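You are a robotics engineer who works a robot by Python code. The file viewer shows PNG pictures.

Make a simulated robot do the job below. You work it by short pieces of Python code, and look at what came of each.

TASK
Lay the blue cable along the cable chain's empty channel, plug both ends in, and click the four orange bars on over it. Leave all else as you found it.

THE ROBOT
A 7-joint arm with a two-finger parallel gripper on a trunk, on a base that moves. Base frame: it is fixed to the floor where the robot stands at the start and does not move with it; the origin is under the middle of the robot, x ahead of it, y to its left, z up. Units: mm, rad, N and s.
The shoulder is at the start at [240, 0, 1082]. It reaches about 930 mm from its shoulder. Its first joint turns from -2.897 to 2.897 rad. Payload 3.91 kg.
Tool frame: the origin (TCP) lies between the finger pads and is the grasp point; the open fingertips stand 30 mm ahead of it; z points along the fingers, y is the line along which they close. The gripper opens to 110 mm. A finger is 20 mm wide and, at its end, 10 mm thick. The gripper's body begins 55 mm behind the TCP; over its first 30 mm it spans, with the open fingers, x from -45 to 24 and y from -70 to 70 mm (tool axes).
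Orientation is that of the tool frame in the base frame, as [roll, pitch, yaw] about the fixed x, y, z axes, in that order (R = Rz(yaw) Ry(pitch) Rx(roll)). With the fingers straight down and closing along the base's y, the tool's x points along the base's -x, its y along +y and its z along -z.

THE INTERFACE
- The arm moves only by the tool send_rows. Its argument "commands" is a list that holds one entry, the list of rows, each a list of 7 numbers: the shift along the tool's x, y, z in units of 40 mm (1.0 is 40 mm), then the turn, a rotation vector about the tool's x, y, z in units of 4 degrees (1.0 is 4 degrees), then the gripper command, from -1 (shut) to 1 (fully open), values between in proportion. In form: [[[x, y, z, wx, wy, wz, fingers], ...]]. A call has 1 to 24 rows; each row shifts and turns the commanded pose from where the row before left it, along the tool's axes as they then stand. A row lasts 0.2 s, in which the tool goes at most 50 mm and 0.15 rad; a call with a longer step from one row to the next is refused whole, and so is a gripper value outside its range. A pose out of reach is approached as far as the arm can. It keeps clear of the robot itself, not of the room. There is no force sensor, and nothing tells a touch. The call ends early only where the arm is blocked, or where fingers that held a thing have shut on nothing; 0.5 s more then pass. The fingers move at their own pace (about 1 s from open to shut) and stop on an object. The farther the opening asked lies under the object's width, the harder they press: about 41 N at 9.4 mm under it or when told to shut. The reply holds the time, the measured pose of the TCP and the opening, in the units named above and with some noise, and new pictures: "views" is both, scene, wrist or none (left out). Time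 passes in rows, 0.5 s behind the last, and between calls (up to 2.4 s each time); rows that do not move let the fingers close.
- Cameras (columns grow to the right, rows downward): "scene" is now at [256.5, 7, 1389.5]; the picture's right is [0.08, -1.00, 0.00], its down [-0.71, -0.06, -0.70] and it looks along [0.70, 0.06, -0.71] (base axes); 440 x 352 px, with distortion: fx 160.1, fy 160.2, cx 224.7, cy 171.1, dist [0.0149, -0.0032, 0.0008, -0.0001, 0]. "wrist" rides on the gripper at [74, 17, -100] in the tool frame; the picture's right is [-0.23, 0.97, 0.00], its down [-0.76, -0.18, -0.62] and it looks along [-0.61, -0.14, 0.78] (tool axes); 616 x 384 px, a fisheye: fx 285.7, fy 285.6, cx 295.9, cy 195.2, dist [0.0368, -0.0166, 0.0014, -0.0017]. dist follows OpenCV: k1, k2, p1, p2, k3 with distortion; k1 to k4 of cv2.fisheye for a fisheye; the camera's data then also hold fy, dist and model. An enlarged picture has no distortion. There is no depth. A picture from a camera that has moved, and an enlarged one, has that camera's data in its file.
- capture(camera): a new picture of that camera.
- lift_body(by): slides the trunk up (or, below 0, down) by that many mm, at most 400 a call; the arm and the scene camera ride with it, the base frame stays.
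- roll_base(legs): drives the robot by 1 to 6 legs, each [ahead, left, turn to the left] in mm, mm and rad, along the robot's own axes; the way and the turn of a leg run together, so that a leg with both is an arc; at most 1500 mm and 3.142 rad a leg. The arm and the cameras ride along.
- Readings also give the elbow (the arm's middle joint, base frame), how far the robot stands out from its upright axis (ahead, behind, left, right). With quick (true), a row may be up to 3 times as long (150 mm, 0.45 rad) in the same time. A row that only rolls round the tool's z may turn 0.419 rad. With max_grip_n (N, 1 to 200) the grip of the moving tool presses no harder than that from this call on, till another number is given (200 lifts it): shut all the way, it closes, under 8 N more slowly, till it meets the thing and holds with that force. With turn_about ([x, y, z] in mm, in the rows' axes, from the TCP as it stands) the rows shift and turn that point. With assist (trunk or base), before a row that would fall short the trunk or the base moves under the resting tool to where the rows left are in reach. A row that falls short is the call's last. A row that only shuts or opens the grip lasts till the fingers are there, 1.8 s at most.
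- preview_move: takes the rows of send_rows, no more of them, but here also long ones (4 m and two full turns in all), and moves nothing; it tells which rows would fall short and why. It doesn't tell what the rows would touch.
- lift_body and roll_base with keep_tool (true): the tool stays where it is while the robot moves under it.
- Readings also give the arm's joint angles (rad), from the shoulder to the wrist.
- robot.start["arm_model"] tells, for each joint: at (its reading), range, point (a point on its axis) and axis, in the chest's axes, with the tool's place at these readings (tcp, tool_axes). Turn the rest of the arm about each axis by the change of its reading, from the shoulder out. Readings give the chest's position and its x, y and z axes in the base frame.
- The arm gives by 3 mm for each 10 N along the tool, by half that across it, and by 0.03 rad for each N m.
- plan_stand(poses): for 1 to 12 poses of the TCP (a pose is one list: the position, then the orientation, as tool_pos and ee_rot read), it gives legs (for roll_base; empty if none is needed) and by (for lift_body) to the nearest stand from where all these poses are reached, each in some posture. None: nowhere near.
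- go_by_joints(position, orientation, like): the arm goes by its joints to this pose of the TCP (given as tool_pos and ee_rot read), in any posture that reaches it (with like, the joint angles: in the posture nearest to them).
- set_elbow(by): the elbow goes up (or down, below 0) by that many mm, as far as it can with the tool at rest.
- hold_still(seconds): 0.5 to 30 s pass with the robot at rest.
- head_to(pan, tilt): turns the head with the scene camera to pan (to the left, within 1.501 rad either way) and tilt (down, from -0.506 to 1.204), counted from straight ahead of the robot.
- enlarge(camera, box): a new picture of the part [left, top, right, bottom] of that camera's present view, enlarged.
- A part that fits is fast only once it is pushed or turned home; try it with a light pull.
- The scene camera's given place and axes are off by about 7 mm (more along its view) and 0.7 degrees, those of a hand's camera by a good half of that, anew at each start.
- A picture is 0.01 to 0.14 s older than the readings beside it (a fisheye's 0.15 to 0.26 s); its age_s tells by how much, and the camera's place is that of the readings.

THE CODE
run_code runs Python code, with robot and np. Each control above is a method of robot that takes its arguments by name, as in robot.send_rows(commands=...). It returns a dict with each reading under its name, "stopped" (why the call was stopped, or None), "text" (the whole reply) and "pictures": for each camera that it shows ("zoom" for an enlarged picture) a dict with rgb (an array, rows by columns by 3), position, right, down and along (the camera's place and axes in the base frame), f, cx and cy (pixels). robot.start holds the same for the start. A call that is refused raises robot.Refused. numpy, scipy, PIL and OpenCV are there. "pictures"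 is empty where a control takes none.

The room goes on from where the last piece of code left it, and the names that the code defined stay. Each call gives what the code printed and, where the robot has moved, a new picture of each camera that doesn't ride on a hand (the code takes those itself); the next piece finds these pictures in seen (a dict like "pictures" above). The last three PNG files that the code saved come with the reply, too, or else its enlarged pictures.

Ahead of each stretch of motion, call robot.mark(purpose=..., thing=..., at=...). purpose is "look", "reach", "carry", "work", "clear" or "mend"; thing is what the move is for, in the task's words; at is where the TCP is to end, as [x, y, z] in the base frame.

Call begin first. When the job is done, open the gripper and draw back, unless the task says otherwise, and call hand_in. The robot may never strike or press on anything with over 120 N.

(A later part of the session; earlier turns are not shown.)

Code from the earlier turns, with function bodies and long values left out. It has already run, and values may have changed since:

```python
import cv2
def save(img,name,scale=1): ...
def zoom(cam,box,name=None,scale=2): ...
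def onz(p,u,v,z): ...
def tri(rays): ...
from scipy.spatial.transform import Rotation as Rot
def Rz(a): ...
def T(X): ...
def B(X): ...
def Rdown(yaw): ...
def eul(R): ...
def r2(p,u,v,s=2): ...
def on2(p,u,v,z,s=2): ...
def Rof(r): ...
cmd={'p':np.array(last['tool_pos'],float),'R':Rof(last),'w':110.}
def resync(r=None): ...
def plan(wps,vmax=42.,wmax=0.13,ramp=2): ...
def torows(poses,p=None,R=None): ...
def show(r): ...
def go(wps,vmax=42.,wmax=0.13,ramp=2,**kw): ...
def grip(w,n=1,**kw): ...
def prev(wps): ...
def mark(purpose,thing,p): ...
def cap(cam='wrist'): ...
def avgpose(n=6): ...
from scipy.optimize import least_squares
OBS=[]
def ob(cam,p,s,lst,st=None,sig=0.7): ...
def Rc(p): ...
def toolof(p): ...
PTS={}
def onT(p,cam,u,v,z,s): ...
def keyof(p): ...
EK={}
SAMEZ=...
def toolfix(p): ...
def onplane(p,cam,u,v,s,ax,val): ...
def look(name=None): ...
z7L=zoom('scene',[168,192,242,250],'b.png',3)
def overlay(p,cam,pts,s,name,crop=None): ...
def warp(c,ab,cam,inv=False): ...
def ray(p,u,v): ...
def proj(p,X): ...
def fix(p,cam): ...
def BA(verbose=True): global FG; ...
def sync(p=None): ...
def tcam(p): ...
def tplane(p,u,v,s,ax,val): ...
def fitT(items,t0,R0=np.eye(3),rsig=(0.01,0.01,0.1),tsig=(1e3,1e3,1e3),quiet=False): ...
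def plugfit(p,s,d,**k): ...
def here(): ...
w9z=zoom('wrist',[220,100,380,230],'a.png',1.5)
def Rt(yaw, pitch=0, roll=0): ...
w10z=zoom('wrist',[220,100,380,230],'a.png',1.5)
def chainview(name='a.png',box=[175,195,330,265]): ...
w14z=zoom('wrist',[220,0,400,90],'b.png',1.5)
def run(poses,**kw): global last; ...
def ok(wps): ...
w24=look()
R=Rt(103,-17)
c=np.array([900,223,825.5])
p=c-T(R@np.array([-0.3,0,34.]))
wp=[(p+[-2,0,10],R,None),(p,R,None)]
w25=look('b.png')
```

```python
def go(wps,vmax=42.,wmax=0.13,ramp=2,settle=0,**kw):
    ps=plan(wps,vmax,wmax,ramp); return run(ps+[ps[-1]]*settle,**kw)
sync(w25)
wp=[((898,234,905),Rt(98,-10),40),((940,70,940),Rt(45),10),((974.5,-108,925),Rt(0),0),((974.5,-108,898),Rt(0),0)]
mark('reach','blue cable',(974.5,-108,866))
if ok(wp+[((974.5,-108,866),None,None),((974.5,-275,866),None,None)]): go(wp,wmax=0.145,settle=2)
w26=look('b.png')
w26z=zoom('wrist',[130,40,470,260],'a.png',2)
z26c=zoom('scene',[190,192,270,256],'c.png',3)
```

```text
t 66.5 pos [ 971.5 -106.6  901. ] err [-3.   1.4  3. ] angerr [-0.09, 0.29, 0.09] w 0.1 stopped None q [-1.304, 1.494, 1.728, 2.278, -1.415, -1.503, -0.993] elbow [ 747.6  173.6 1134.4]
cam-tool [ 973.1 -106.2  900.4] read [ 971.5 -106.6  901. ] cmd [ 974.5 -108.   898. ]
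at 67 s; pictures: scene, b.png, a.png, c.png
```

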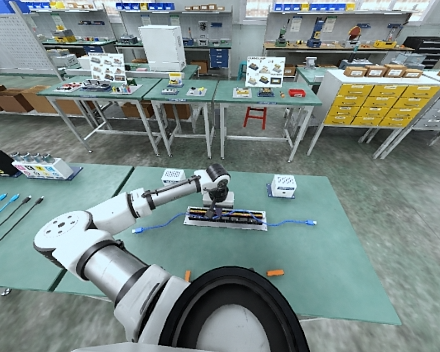

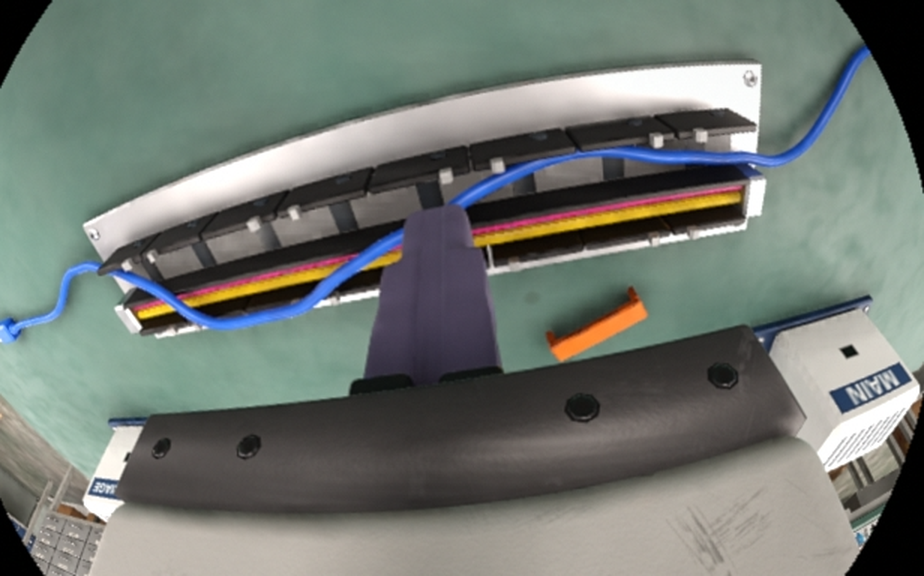

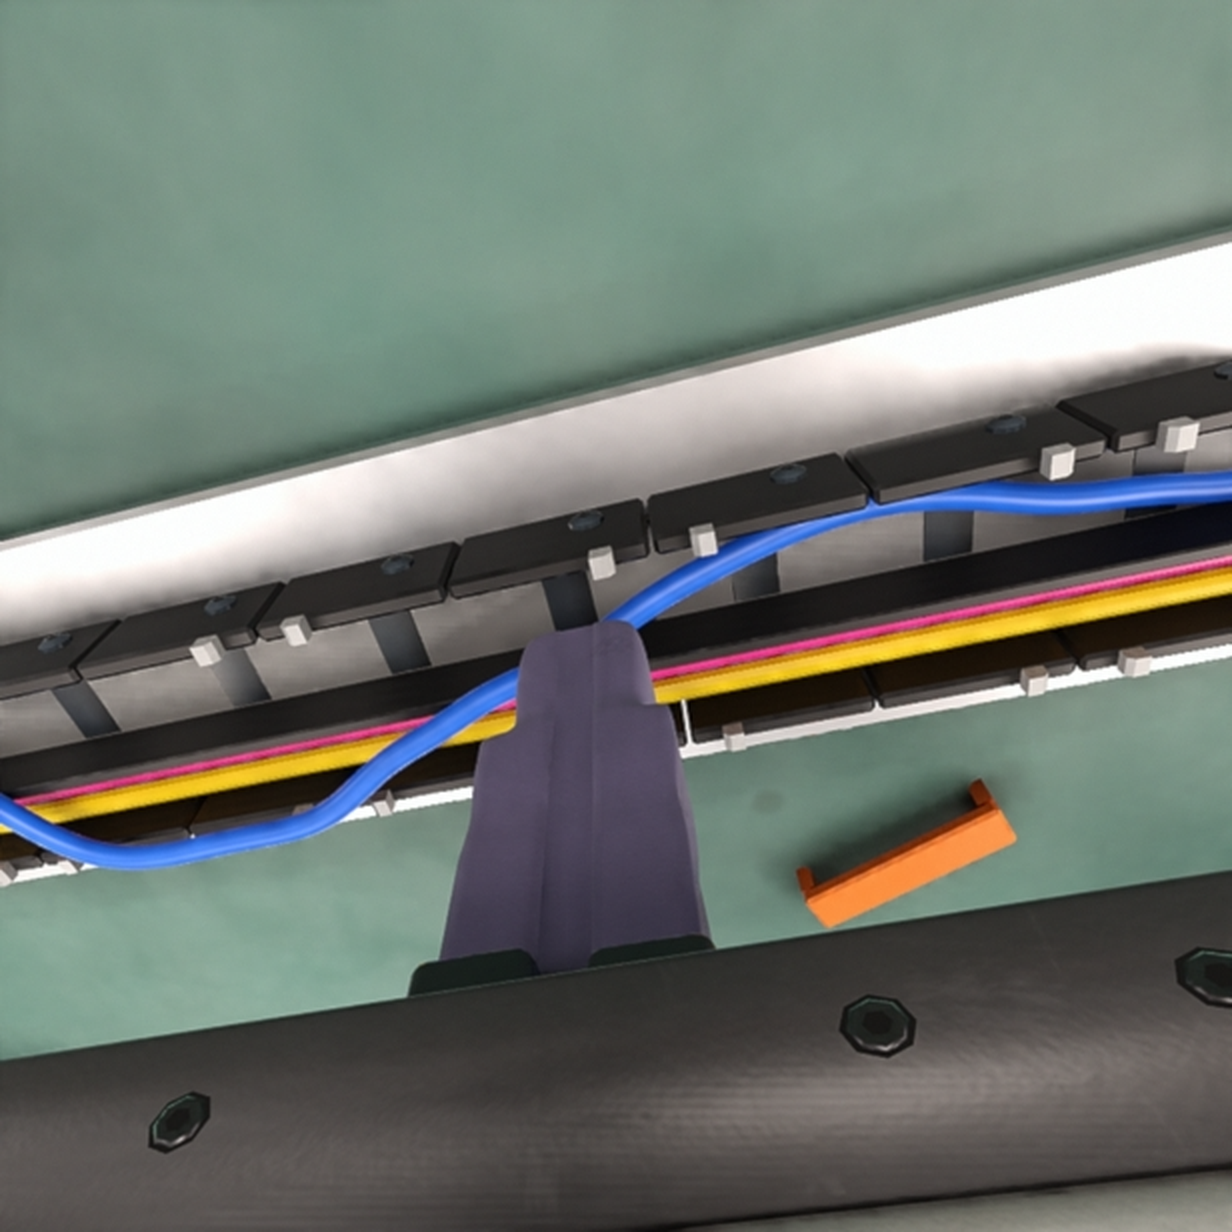

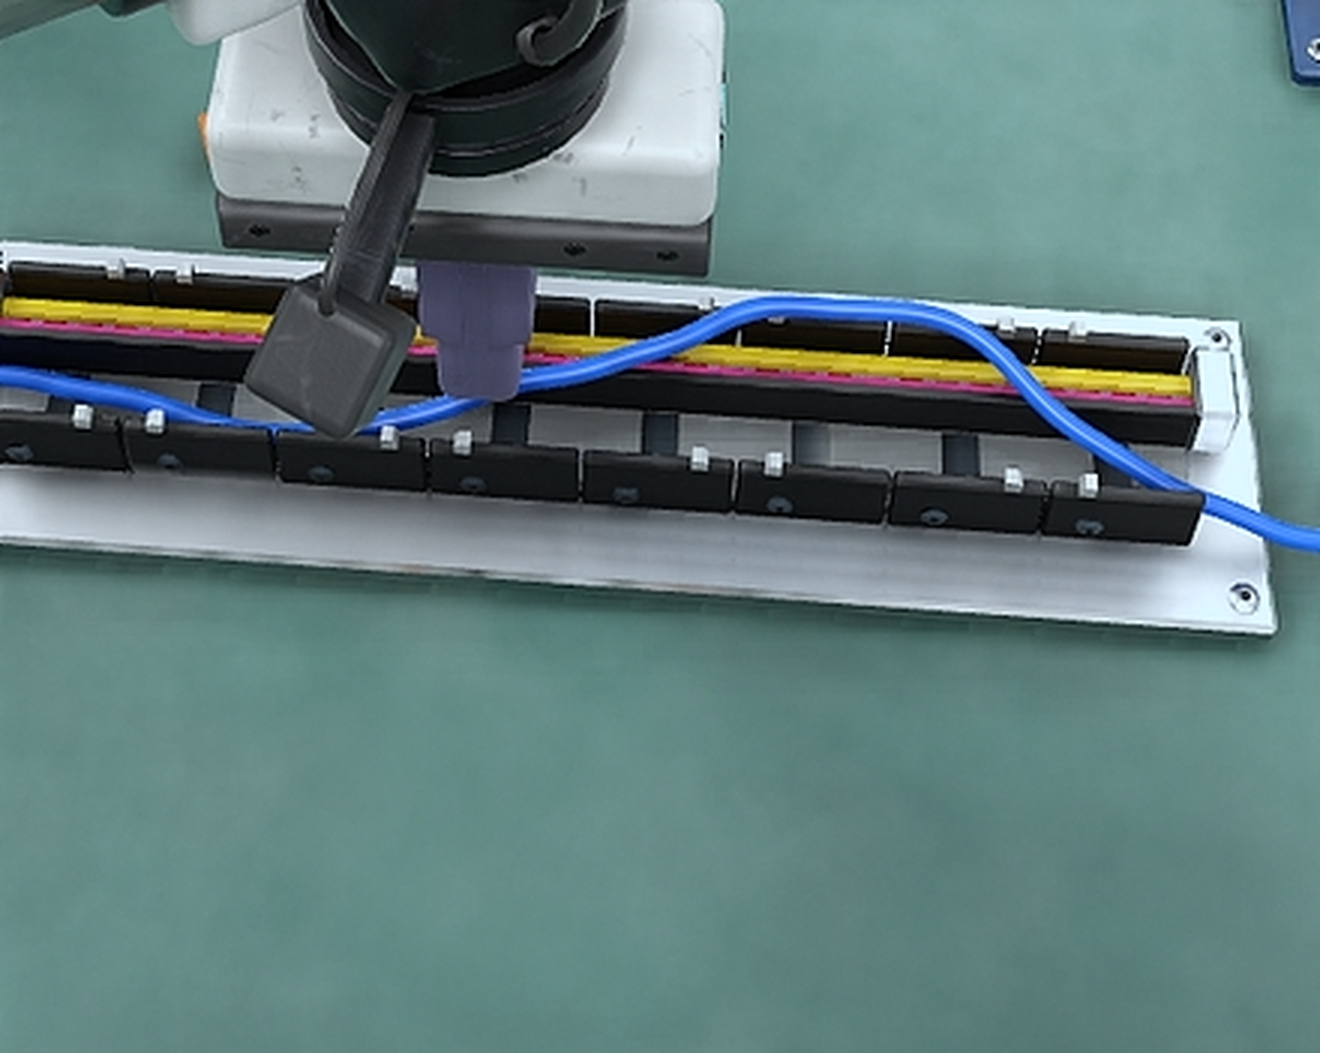

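```python
w26a=zoom('wrist',[270,80,380,190],'a.png',2)
w26b=zoom('wrist',[410,40,520,170],'b.png',2)
w26c=zoom('wrist',[50,120,220,240],'c.png',2)
```

```text
at 67 s; pictures: a.png, b.png, c.png
```

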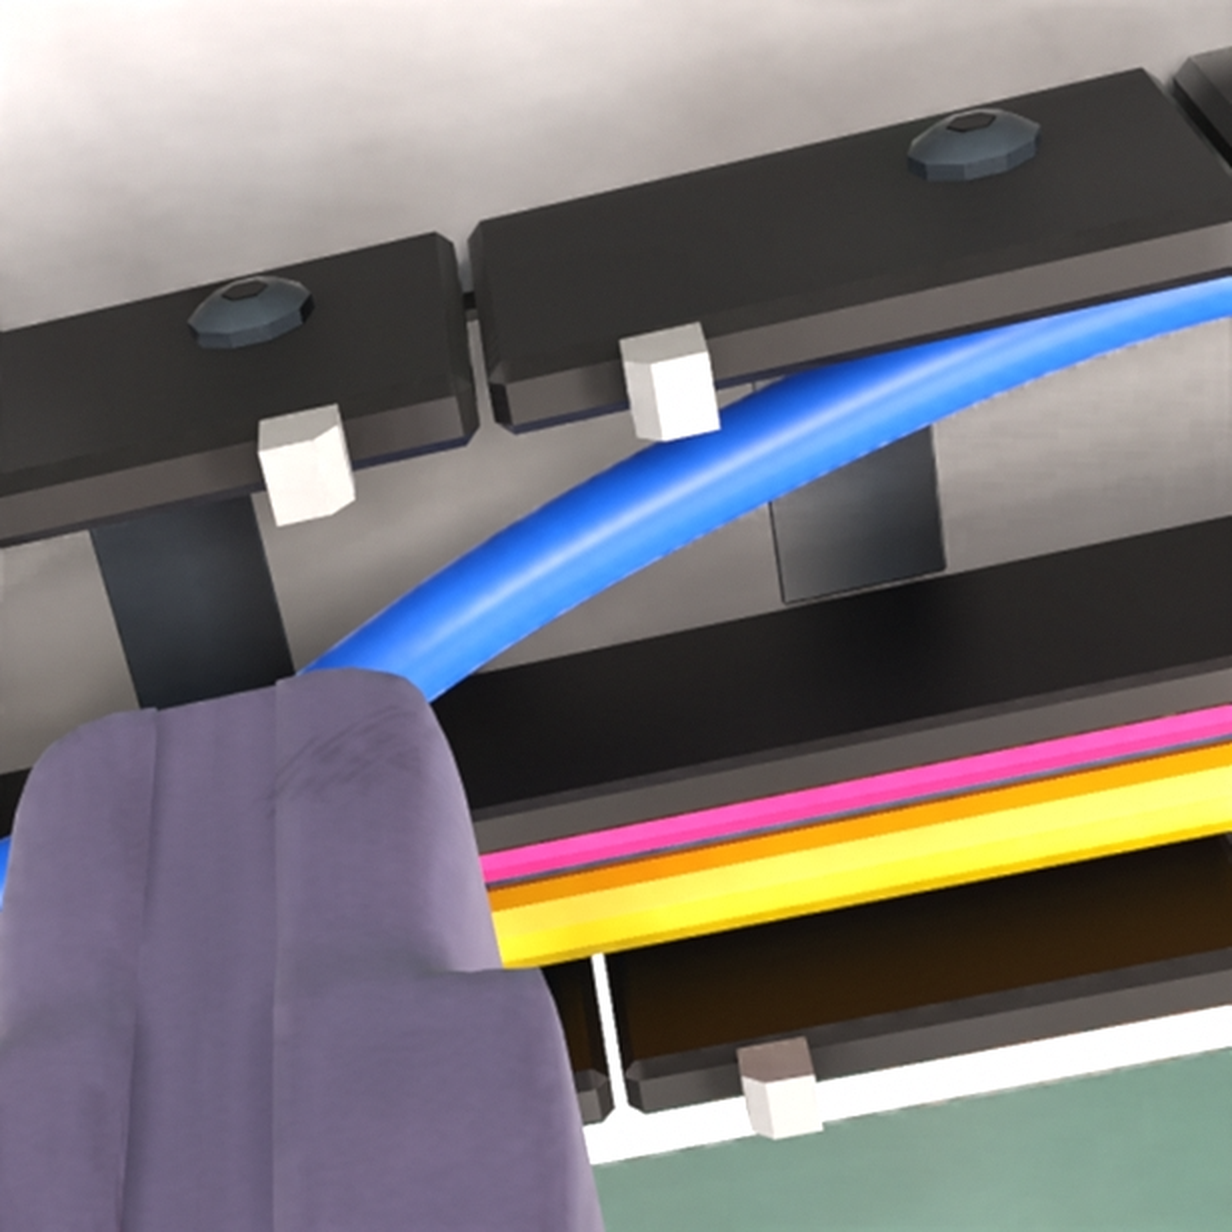

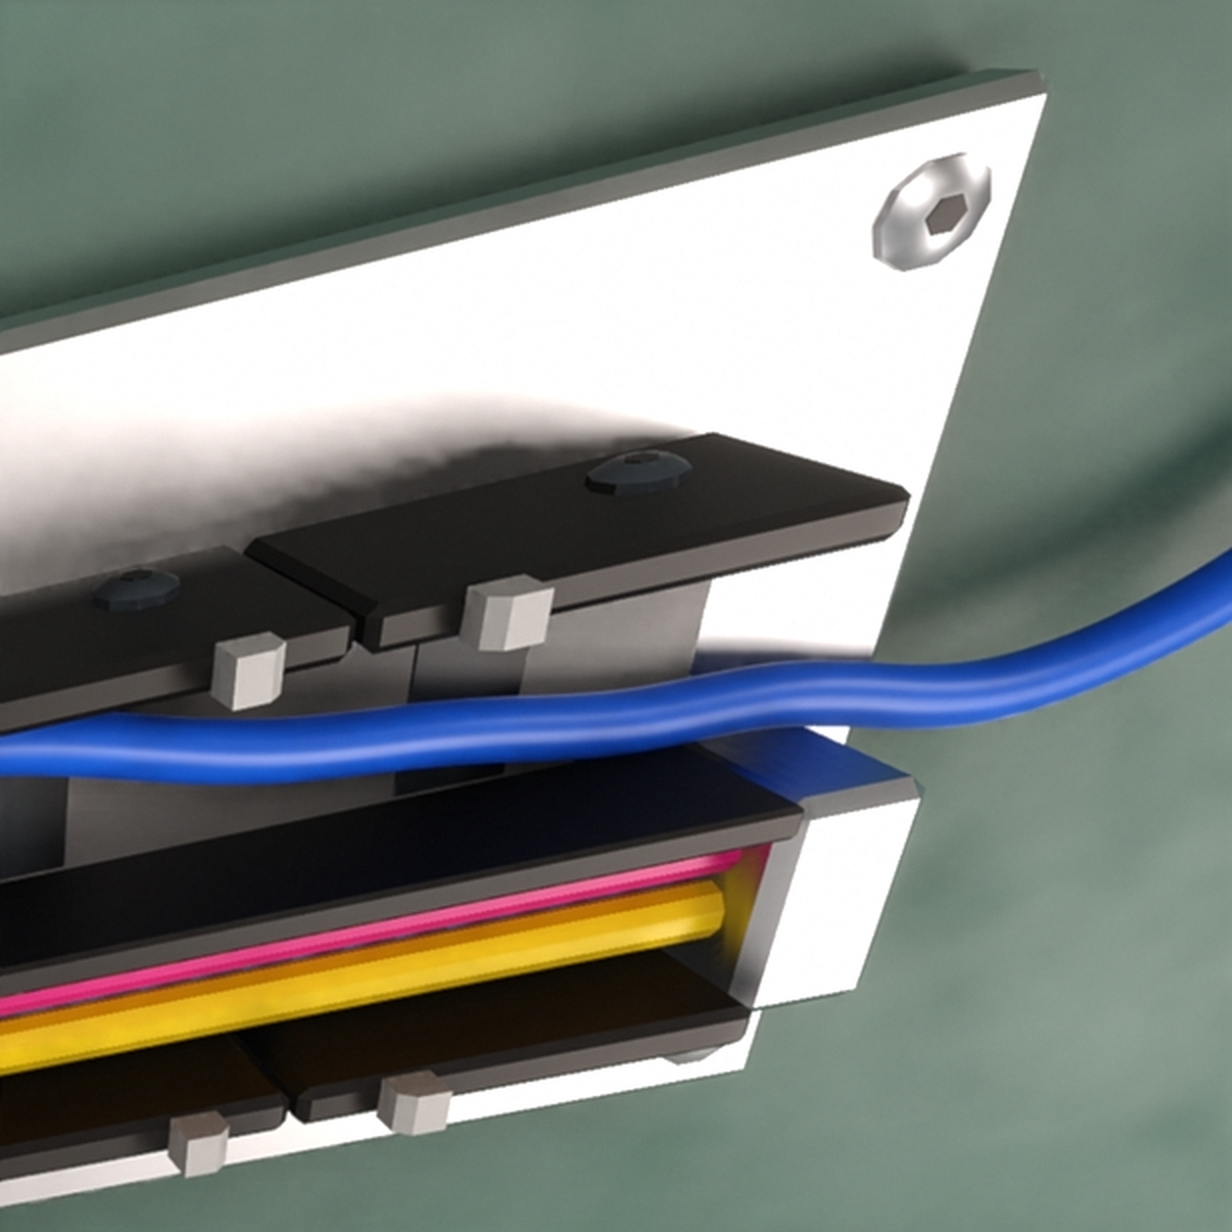

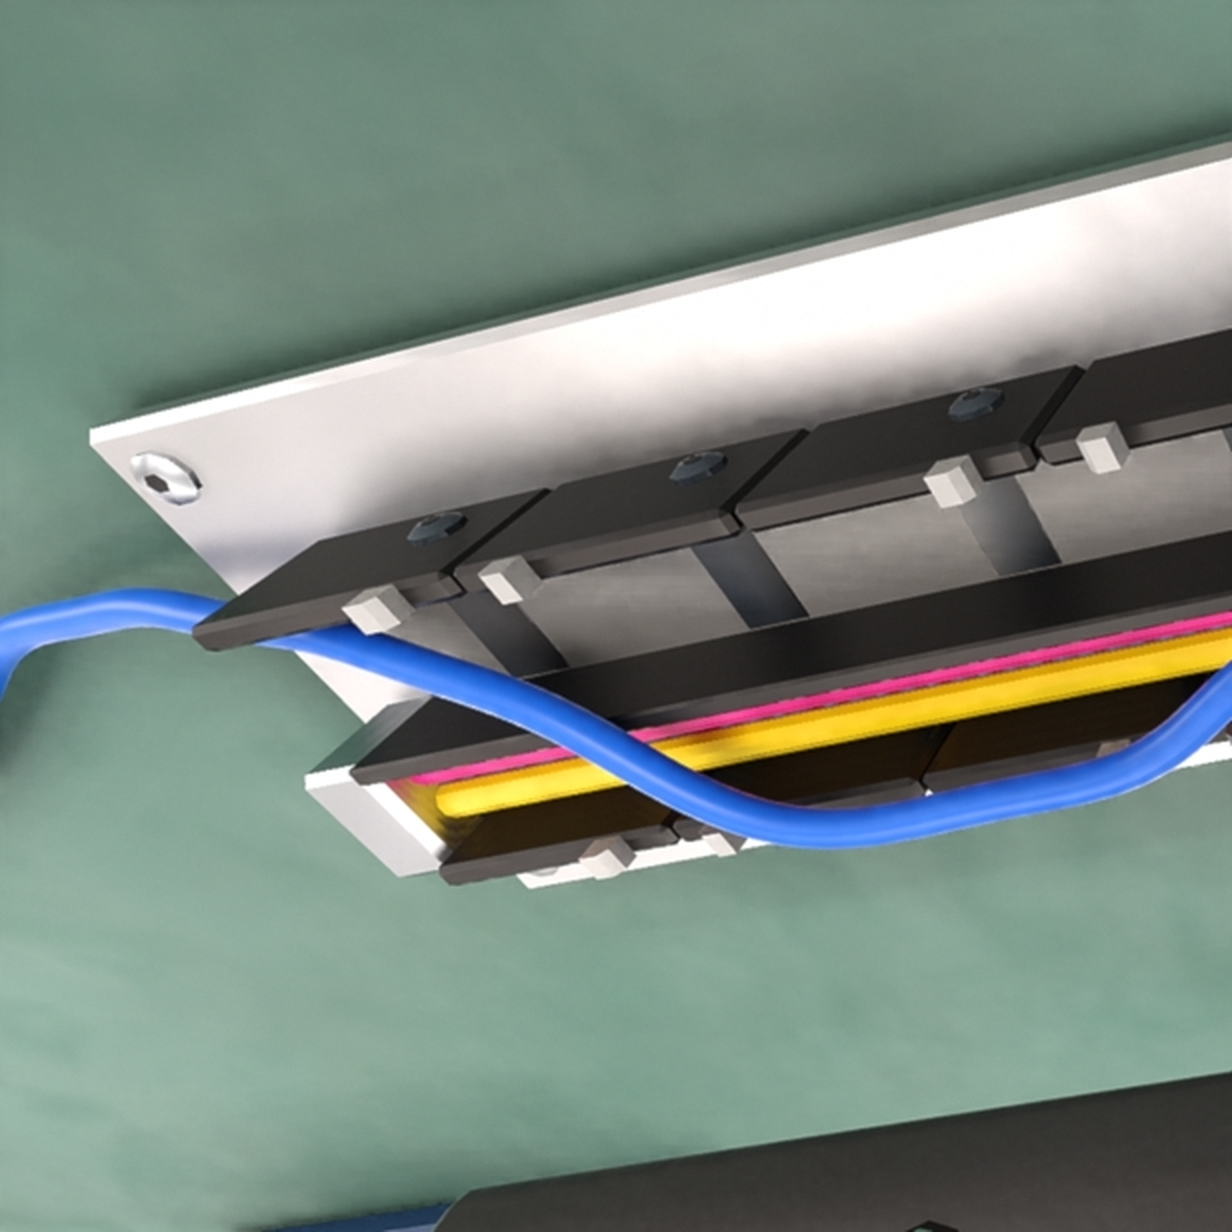

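```python
ob('w',w26a,2,[('pegF3',687,397),('pegF4',311,481),('pegB3',794,1106)],sig=1.2)
ob('w',w26b,2,[('pegF1',529,618),('pegF2',258,676),('pegB1',420,1113),('pegB2',204,1157),('plate screw FL',947,214)],sig=1.)
ob('w',w26c,2,[('pegF5',1098,456),('pegF6',945,488),('pegF7',501,586),('pegF8',370,616),('pegB8',601,866),('plate screw FR',157,484)],sig=1.)
ob('s',z7L,3,[('pegB3',792,413)])
ob('s',z26c,3,[('@s1',259,232),('@s3',574,250),('@s4',668,256)],st=(w26,0.1))
ob('s',z26c,3,[('plate screw FR',1244,595),('plate screw BR',1216,335),('pegF1',82,410),('pegF2',154,415),('pegF3',388,431),('pegF4',462,436),('pegF5',699,453),('pegF6',773,458),('pegF7',1014,474),('pegF8',1088,479)])
BA(['peg','plate','main so','car so'])
print('tool',T(toolfix(w26)[0]),T(toolof(w26)[0]),np.degrees(EK[keyof(w26)][3:]))
zp=T(PTS['pegF3'])[2]
print('pegF3 corners',[onT(w26a,'w',u,v,zp,2) for u,v in [(654,362),(708,351),(720,430),(666,441)]])
uf=T(PTS['pegF3'])[0]
print('peg foot',onplane(w26a,'w',700,323,2,0,uf-2),'wall foot',onplane(w26a,'w',800,148,2,0,uf-2))
zw=zp-3.5
for n,u,v,z in [('F inner',800,376,zw-.8),('div front',800,746,zw-.8),('div top f',800,758,zw),('div top b',800,792,zw),('div foot',600,648,825),('B out',1000,1050,zw)]: print(n,onT(w26a,'w',u,v,z,2))
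```

```text
scene [ 1.5 -0.8 -2.9] [-0.32, 0.08, 0.04] wrist [-0.2 -2.2  5. ] [0.21, 0.1, 0.08] sd [0.2 0.5 0.8] [0.12, 0.09, 0.09] finger [ 9.4  0.6 29.9] int [0.0083, -0.0024, 0.0019] cost 50.4 152
car socket [1111.  -401.7  863.6] [1.3 0.9 1.5]
main socket [1112.2  136.2  863.6] [1.3 1.2 1.5]
pegB1 [1004.8   -4.7  854.4] [0.9 0.8 1.1]
pegB2 [1005.1  -23.5  854.4] [0.9 0.8 1.1]
pegB3 [1009.9  -83.3  847.4] [2.8 0.9 4. ]
pegB7 [1004.7 -243.2  854.5] [0.9 0.8 1.1]
pegB8 [1004.8 -262.2  854.5] [0.8 0.7 1.1]
pegF1 [960.9  -4.  854.4] [0.8 0.8 1.1]
pegF2 [960.8 -23.4 854.4] [0.8 0.8 1.1]
pegF3 [961.  -83.6 854.4] [0.8 0.7 1.1]
pegF4 [ 961.  -102.8  854.4] [0.8 0.7 1.1]
pegF5 [ 960.9 -163.8  854.4] [0.8 0.7 1.1]
pegF6 [ 960.7 -182.8  854.5] [0.8 0.7 1.1]
pegF7 [ 960.8 -243.2  854.4] [0.8 0.8 1.1]
pegF8 [ 960.9 -262.1  854.4] [0.8 0.8 1.1]
plate screw BR [1020.  -304.5  827.9] [0.9 0.8 1.2]
plate screw FL [946.3  38.2 827.9] [0.9 0.9 1.2]
plate screw FR [ 946.3 -304.8  827.9] [0.9 0.8 1.2]
  big s pegB3 [ 0.6 -2.2]
tool [ 972.9 -107.7  901.5] [ 973.1 -106.2  900.4] [-0.1 -0.  -0.1]
pegF3 corners [array([958.8, -84.9, 854.4]), array([958.8, -82.2, 854.4]), array([963. , -82.2, 854.4]), array([962.9, -84.9, 854.4])]
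peg foot [959.  -82.1 850.3] wall foot [959.  -74.1 828.3]
F inner [962.9 -77.5 850.1]
div front [983.9 -80.1 850.1]
div top f [984.2 -80.3 850.9]
div top b [986.3 -80.5 850.9]
div foot [988.2 -90.  825. ]
B out [1006.2  -71.1  850.9]
at 67 s; pictures: none, as the robot has not moved
```

```python
def crop(p,box,s,name):
    im=cv2.resize(p['rgb'],None,fx=s,fy=s,interpolation=cv2.INTER_CUBIC)
    im=im[int(box[1]*s):int(box[3]*s),int(box[0]*s):int(box[2]*s)]
    save((255*(im/255.)**0.6),name)
crop(w14z,[320,60,520,300],5,'a.png')
crop(w26b,[300,330,480,530],5,'b.png')
```

```text
at 67 s; pictures: a.png, b.png
```

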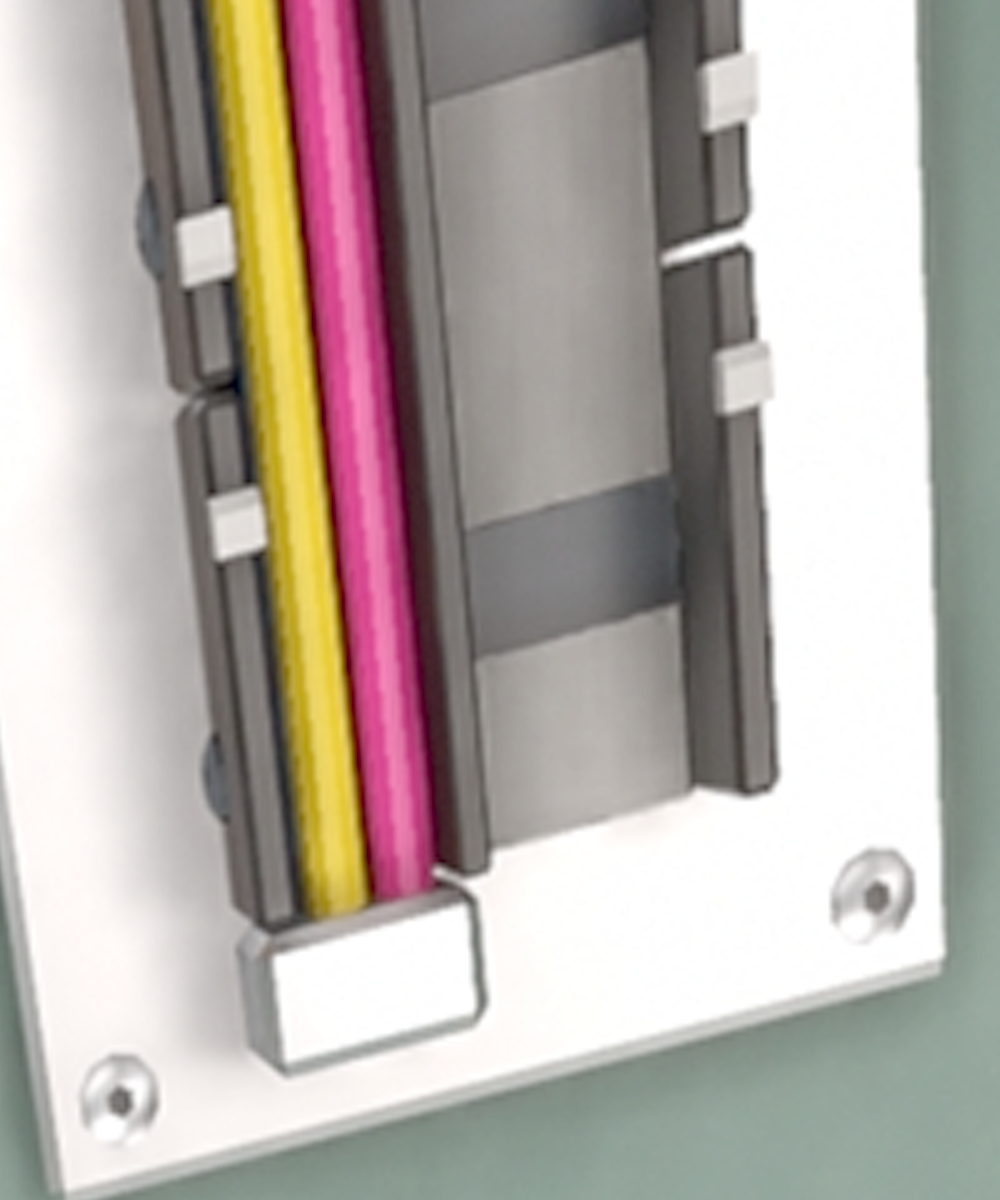

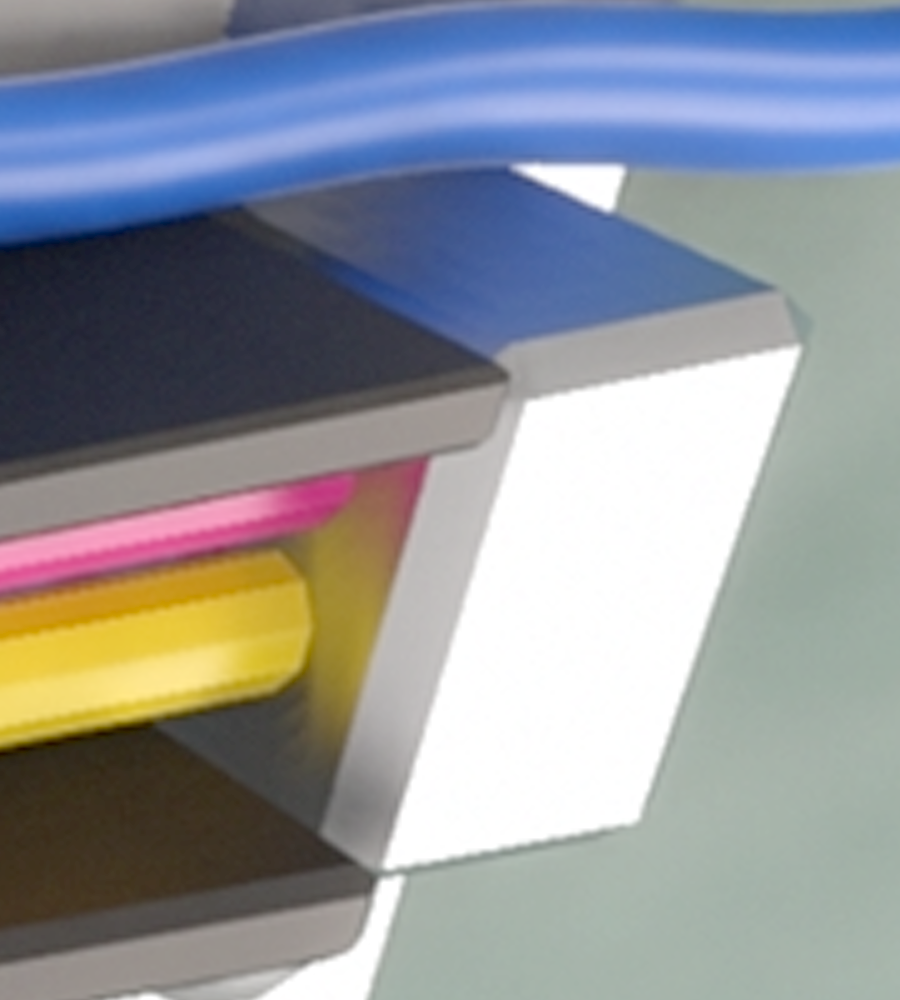

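```python
def off(lst,x0,y0,s): return [(n,u+x0*s,v+y0*s) for n,u,v in lst]
ob('w',w14z,5,off([('pegF1',748,392),('pegF2',732,110),('pegB1',240,540),('pegB2',209,266),('plate screw FL',876,897),('plate screw BL',121,1100),('div end',477,872)],320,60,5))
ob('w',w26b,5,off([('div end',494,413)],300,330,5))
ob('s',z7L,3,[('plate screw BL',256,373)])
SAMEZ[3].append('plate screw BL');SAMEZ[2].append('pegB3')
BA(['pegF1','pegF8','pegB1','div','plate'])
print('tool',T(toolfix(w26)[0]),T(toolof(w26)[0]),np.round(np.degrees(EK[keyof(w26)][3:]),2).tolist())
```

```text
scene [ 1.4 -0.8 -2.9] [-0.32, 0.08, 0.04] wrist [-0.2 -2.2  5. ] [0.22, 0.1, 0.08] sd [0.2 0.4 0.8] [0.12, 0.09, 0.08] finger [ 9.5  0.6 29.9] int [0.0082, -0.0025, 0.0019] cost 162.2 161
div end [988.4  28.  845.1] [1.5 2.2 2.8]
pegB1 [1005.    -4.4  854.3] [0.8 0.8 1.1]
pegF1 [961.   -3.9 854.4] [0.8 0.8 1.1]
pegF8 [ 961.  -262.1  854.4] [0.8 0.7 1.1]
plate screw BL [1020.    37.5  828.1] [0.9 0.9 1.2]
plate screw BR [1020.1 -304.5  827.9] [0.8 0.7 1.2]
plate screw FL [946.3  38.2 827.9] [0.8 0.9 1.2]
plate screw FR [ 946.3 -304.8  827.9] [0.8 0.8 1.2]
  big s pegB3 [ 0.2 -2.4]
  big w pegF2 [ 1.  -2.7]
  big w plate screw FL [0.1 2.4]
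  big w div end [-6.1 12.1]
tool [ 972.9 -107.7  901.5] [ 973.1 -106.2  900.4] [-0.1, -0.02, -0.13]
at 67 s; pictures: none, as the robot has not moved
```

```python
OBS[:]=[o for o in OBS if o[4]!='div end']; PTS.pop('div end')
BA(['pegF1','pegB1'])
print(EK[keyof(w14z)][:3],np.degrees(EK[keyof(w14z)][3:]))
for z in (846,848,850.4):
    print(z,onT(w14z,'w',477+1600,872+300,z,5),onT(w26b,'w',494+1500,413+1650,z,5),'wall',onT(w14z,'w',761+1600,790+300,z,5),onT(w26b,'w',903,513,z,2))
```

```text
scene [ 1.3 -0.8 -2.8] [-0.32, 0.09, 0.03] wrist [-0.2 -2.2  5. ] [0.23, 0.09, 0.09] sd [0.2 0.4 0.8] [0.12, 0.09, 0.08] finger [ 9.4  0.6 29.9] int [0.0074, -0.0027, 0.002] cost 65.0 159
pegB1 [1005.    -4.4  854.2] [0.8 0.8 1.1]
pegF1 [961.   -3.9 854.3] [0.8 0.8 1.1]
  big w plate screw FL [0.1 2.4]
[-0.5 -2.8  2.7] [-0.4  0.1 -0.1]
846 [986.2  25.1 846. ] [988.   27.4 846. ] wall [960.2  24.8 846. ] [962.6  28.2 846. ]
848 [986.5  24.9 848. ] [986.9  25.9 848. ] wall [960.6  24.6 848. ] [961.8  26.6 848. ]
850.4 [986.8  24.7 850.4] [985.5  24.  850.4] wall [961.1  24.4 850.4] [960.8  24.7 850.4]
at 67 s; pictures: none, as the robot has not moved
```

```python
W={}
for i,v0 in enumerate((-13.3,-93.1,-172.9,-252.7)):
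    for j,dv in enumerate((9.5,-9.5)):
        W['F%d'%(2*i+j+1)]=np.array([961.,v0+dv,854.3]);W['B%d'%(2*i+j+1)]=np.array([1005.,v0+dv,854.3])
for n in ('FL','FR','BL','BR'): W['s'+n]=T(PTS['plate screw '+n])
def locate(items,rsig=0.0025,quiet=False):
    """items: (pic,scale,{name or xyz:(u,v)}) -> true tool pose (base)"""
    p0=items[0][0]; tp,tR=toolof(p0)
    L=[(tcam(p),B(W[n] if isinstance(n,str) else n),np.array([(u+.5)/s-.5,(v+.5)/s-.5])) for p,s,d in items for n,(u,v) in d.items()]
    def res(x):
        R=Rot.from_rotvec(x[3:]).as_matrix()@tR;o=[]
        for q,X,uv in L: o+=list(proj(q,R.T@(X-tp-x[:3]))-uv)
        return np.array(o+list(x[3:]/rsig)+list(x[:3]/2.))
    s=least_squares(res,np.zeros(6),x_scale=[1,1,1,.01,.01,.01]);sd=np.sqrt(np.diag(np.linalg.inv(s.jac.T@s.jac)))
    R=Rot.from_rotvec(s.x[3:]).as_matrix()@tR
    if not quiet: print('tool at',np.round(T(tp+s.x[:3]),2).tolist(),'sd',sd[:3],'rot vs cmd',np.round(np.degrees(T(Rot.from_matrix(R@cmd['R'].T).as_rotvec())),2).tolist(),'res',s.fun[:-6])
    return tp+s.x[:3],R
cmd['p']=toolfix(w26)[0]
mark('work','blue cable',(974,-272,867))
go([((974,-98,884),None,0)],vmax=12,ramp=1,settle=2)
w27=look()
w27z=zoom('wrist',[130,60,470,260],'a.png',2)
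```

```text
t 67.6 pos [973.8 -97.2 883.2] err [-0.2  0.8 -0.8] angerr [-0.09, 0.17, 0.09] w 0.1 stopped None q [-1.323, 1.473, 1.772, 2.255, -1.372, -1.48, -0.96] elbow [ 740.8  178.8 1127.3]
cam-tool [973.1 -98.  881.9] read [973.8 -97.2 883.2] cmd [974. -98. 884.]
at 68 s; pictures: scene, a.png
```

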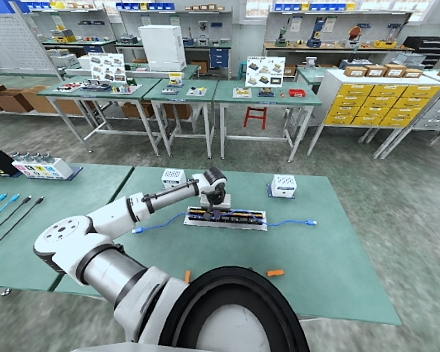

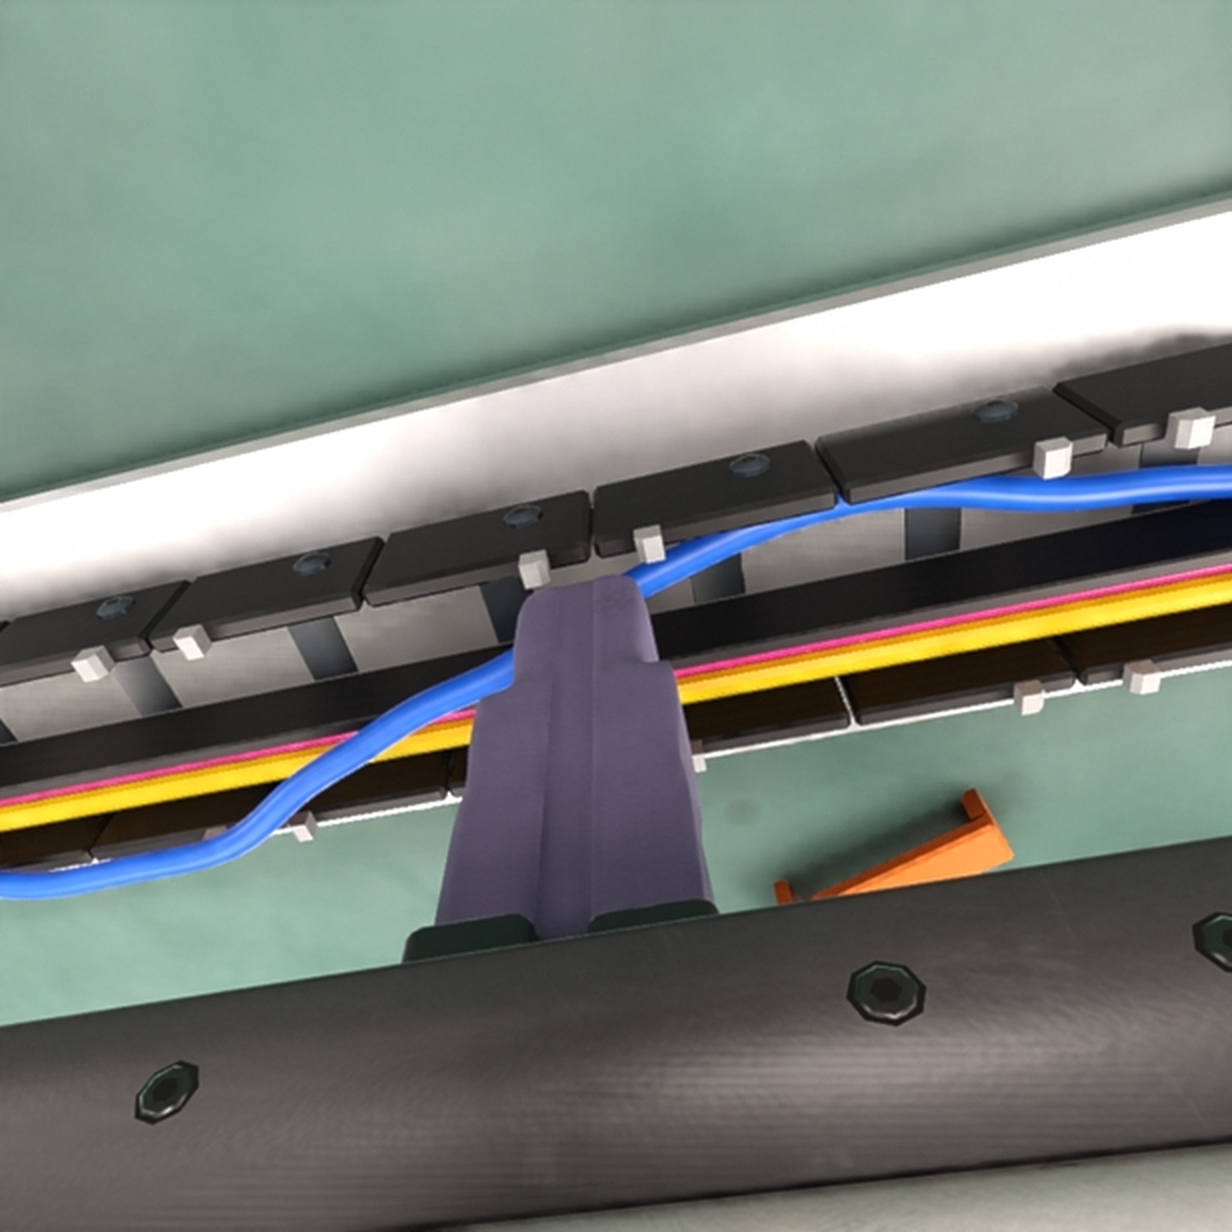

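```python
p,R=locate([(w27z,2,dict(F1=(1200,432),F2=(1057,462),F3=(652,550),F4=(536,574),F5=(190,647),F6=(88,671),B1=(1147,683),B2=(1033,702),B5=(304,833)))])
if abs(T(p)[0]-974)<1.5:
    cmd['p']=p
    go([((974,-98,880),None,0),((974,-98,867.5),None,0)],vmax=7,ramp=1,settle=2)
w28=look()
w28z=zoom('wrist',[100,60,470,260],'a.png',2)
z28c=zoom('scene',[190,192,280,262],'c.png',3)
```

```text
tool at [974.55, -96.62, 882.31] sd [0.2 0.2 0.2] rot vs cmd [-0.05, 0.1, 0.12] res [-1.1  0.3  1.1  0.2  0.1 -0.2 -0.3  0.3 -0.2  0.7  0.8 -0.6  0.3 -0.4  0.5  0.2 -1.  -0.3]
t 68.9 pos [973.2 -98.4 867.6] err [-0.8 -0.4  0.1] angerr [-0.09, 0.17, 0.09] w 0.1 stopped None q [-1.318, 1.452, 1.805, 2.246, -1.335, -1.466, -0.965] elbow [ 743.4  173.6 1118.8]
cam-tool [974.3 -99.8 868.4] read [973.2 -98.4 867.6] cmd [974.  -98.  867.5]
at 69 s; pictures: scene, a.png, c.png
```

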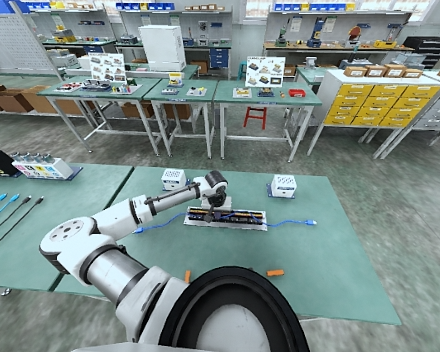

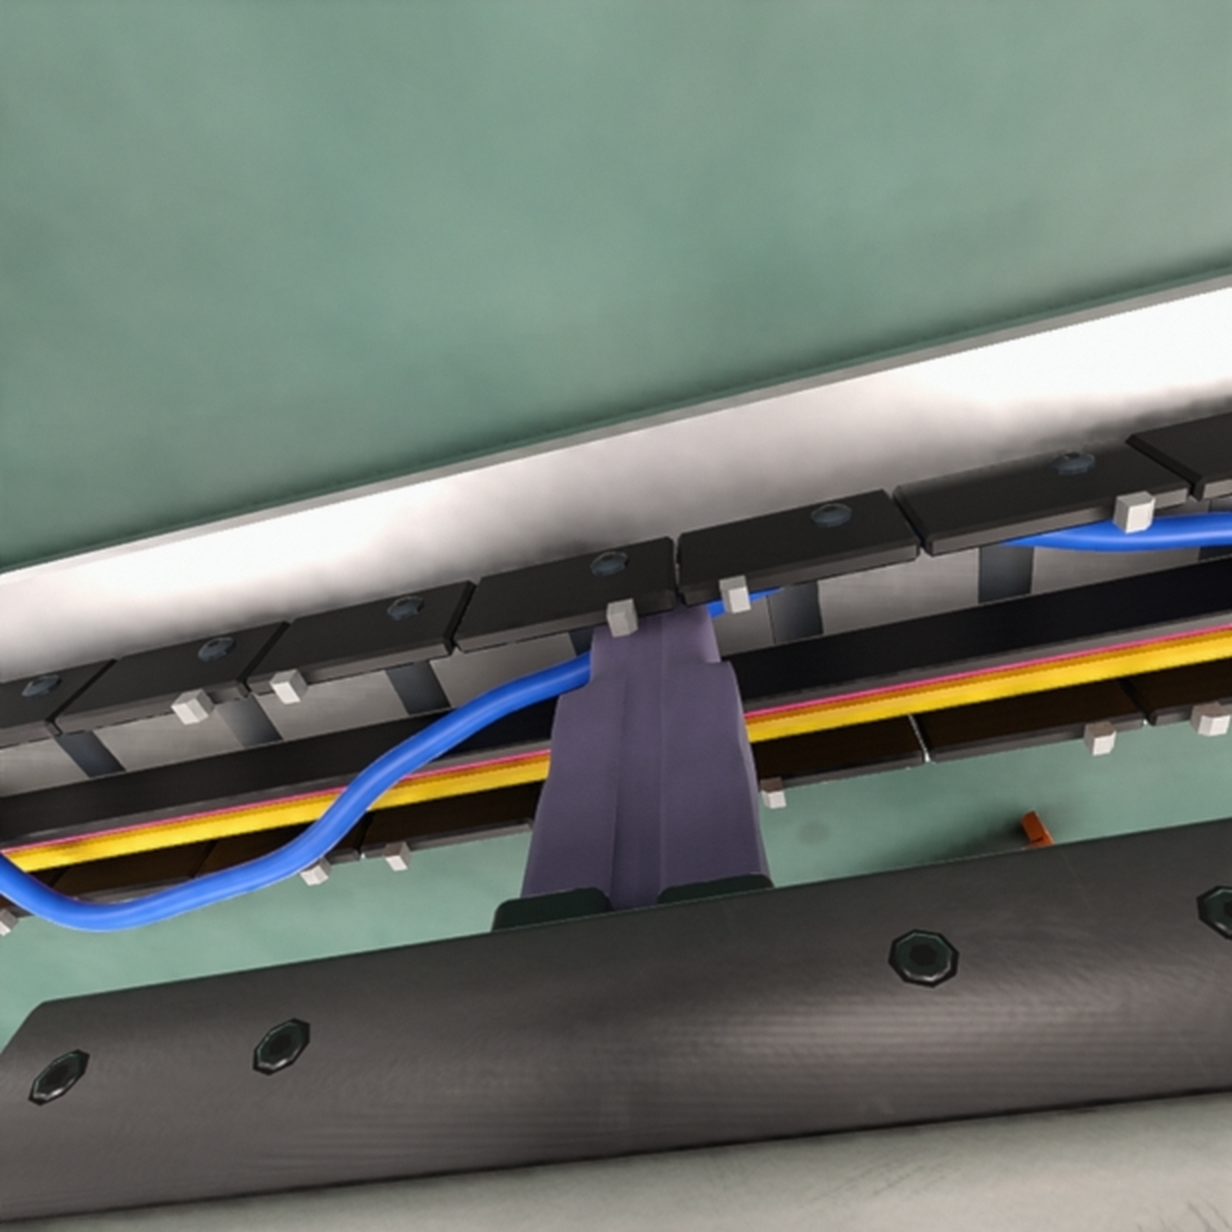

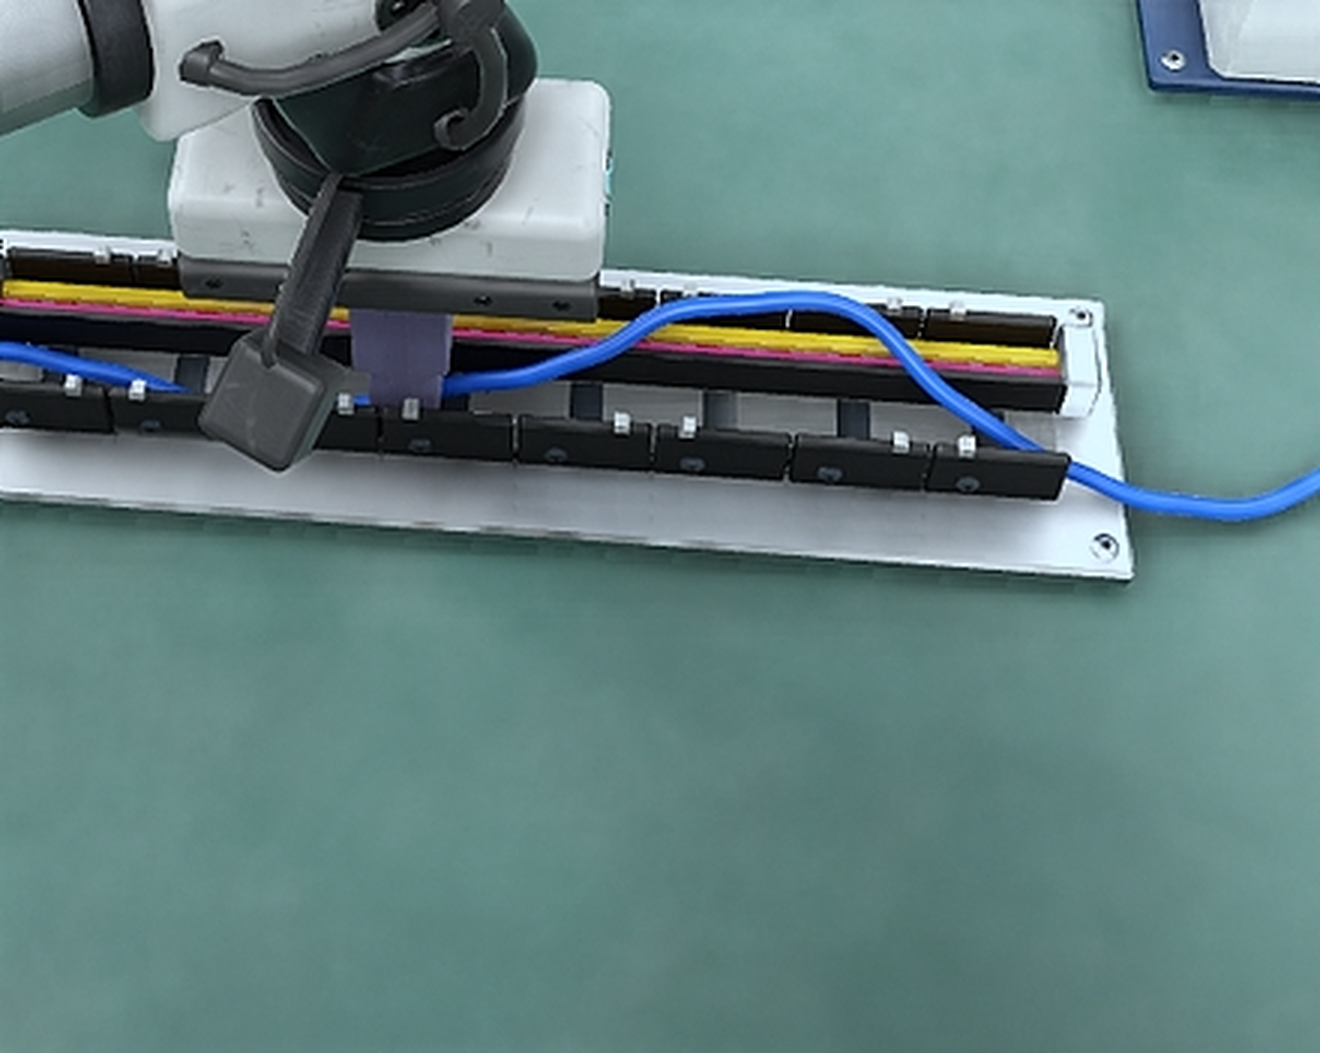

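```python
p,R=locate([(w28z,2,dict(F2=(1140,517),F3=(738,601),F4=(622,623),F5=(286,693),F6=(187,715),B1=(1215,724),B2=(1104,744),B3=(776,799),B5=(398,863)))])
cmd['p']=p
go([((974,-185,867.5),None,0)],vmax=10,ramp=1,settle=1)
w29=look()
w29z=zoom('wrist',[100,60,470,260],'a.png',2)
z29c=zoom('scene',[175,188,325,268],'c.png',3)
```

```text
tool at [974.23, -99.52, 867.42] sd [0.2 0.1 0.2] rot vs cmd [0.01, 0.1, 0.16] res [ 0.2  0.2 -0.2 -0.3  0.4  0.5 -0.2  0.2  0.8 -0.8  0.   0.4  0.  -0.3 -0.3 -0.1 -1.  -0. ]
t 71.2 pos [ 972.9 -185.   868.9] err [-1.1 -0.   1.4] angerr [0.03, 0.29, 0.09] w 0.1 stopped None q [-1.098, 1.417, 1.782, 2.269, -1.323, -1.511, -1.204] elbow [ 811.9  136.4 1102.6]
cam-tool [ 972.4 -186.5  869.3] read [ 972.9 -185.   868.9] cmd [ 974.  -185.   867.5]
at 71 s; pictures: scene, a.png, c.png
```

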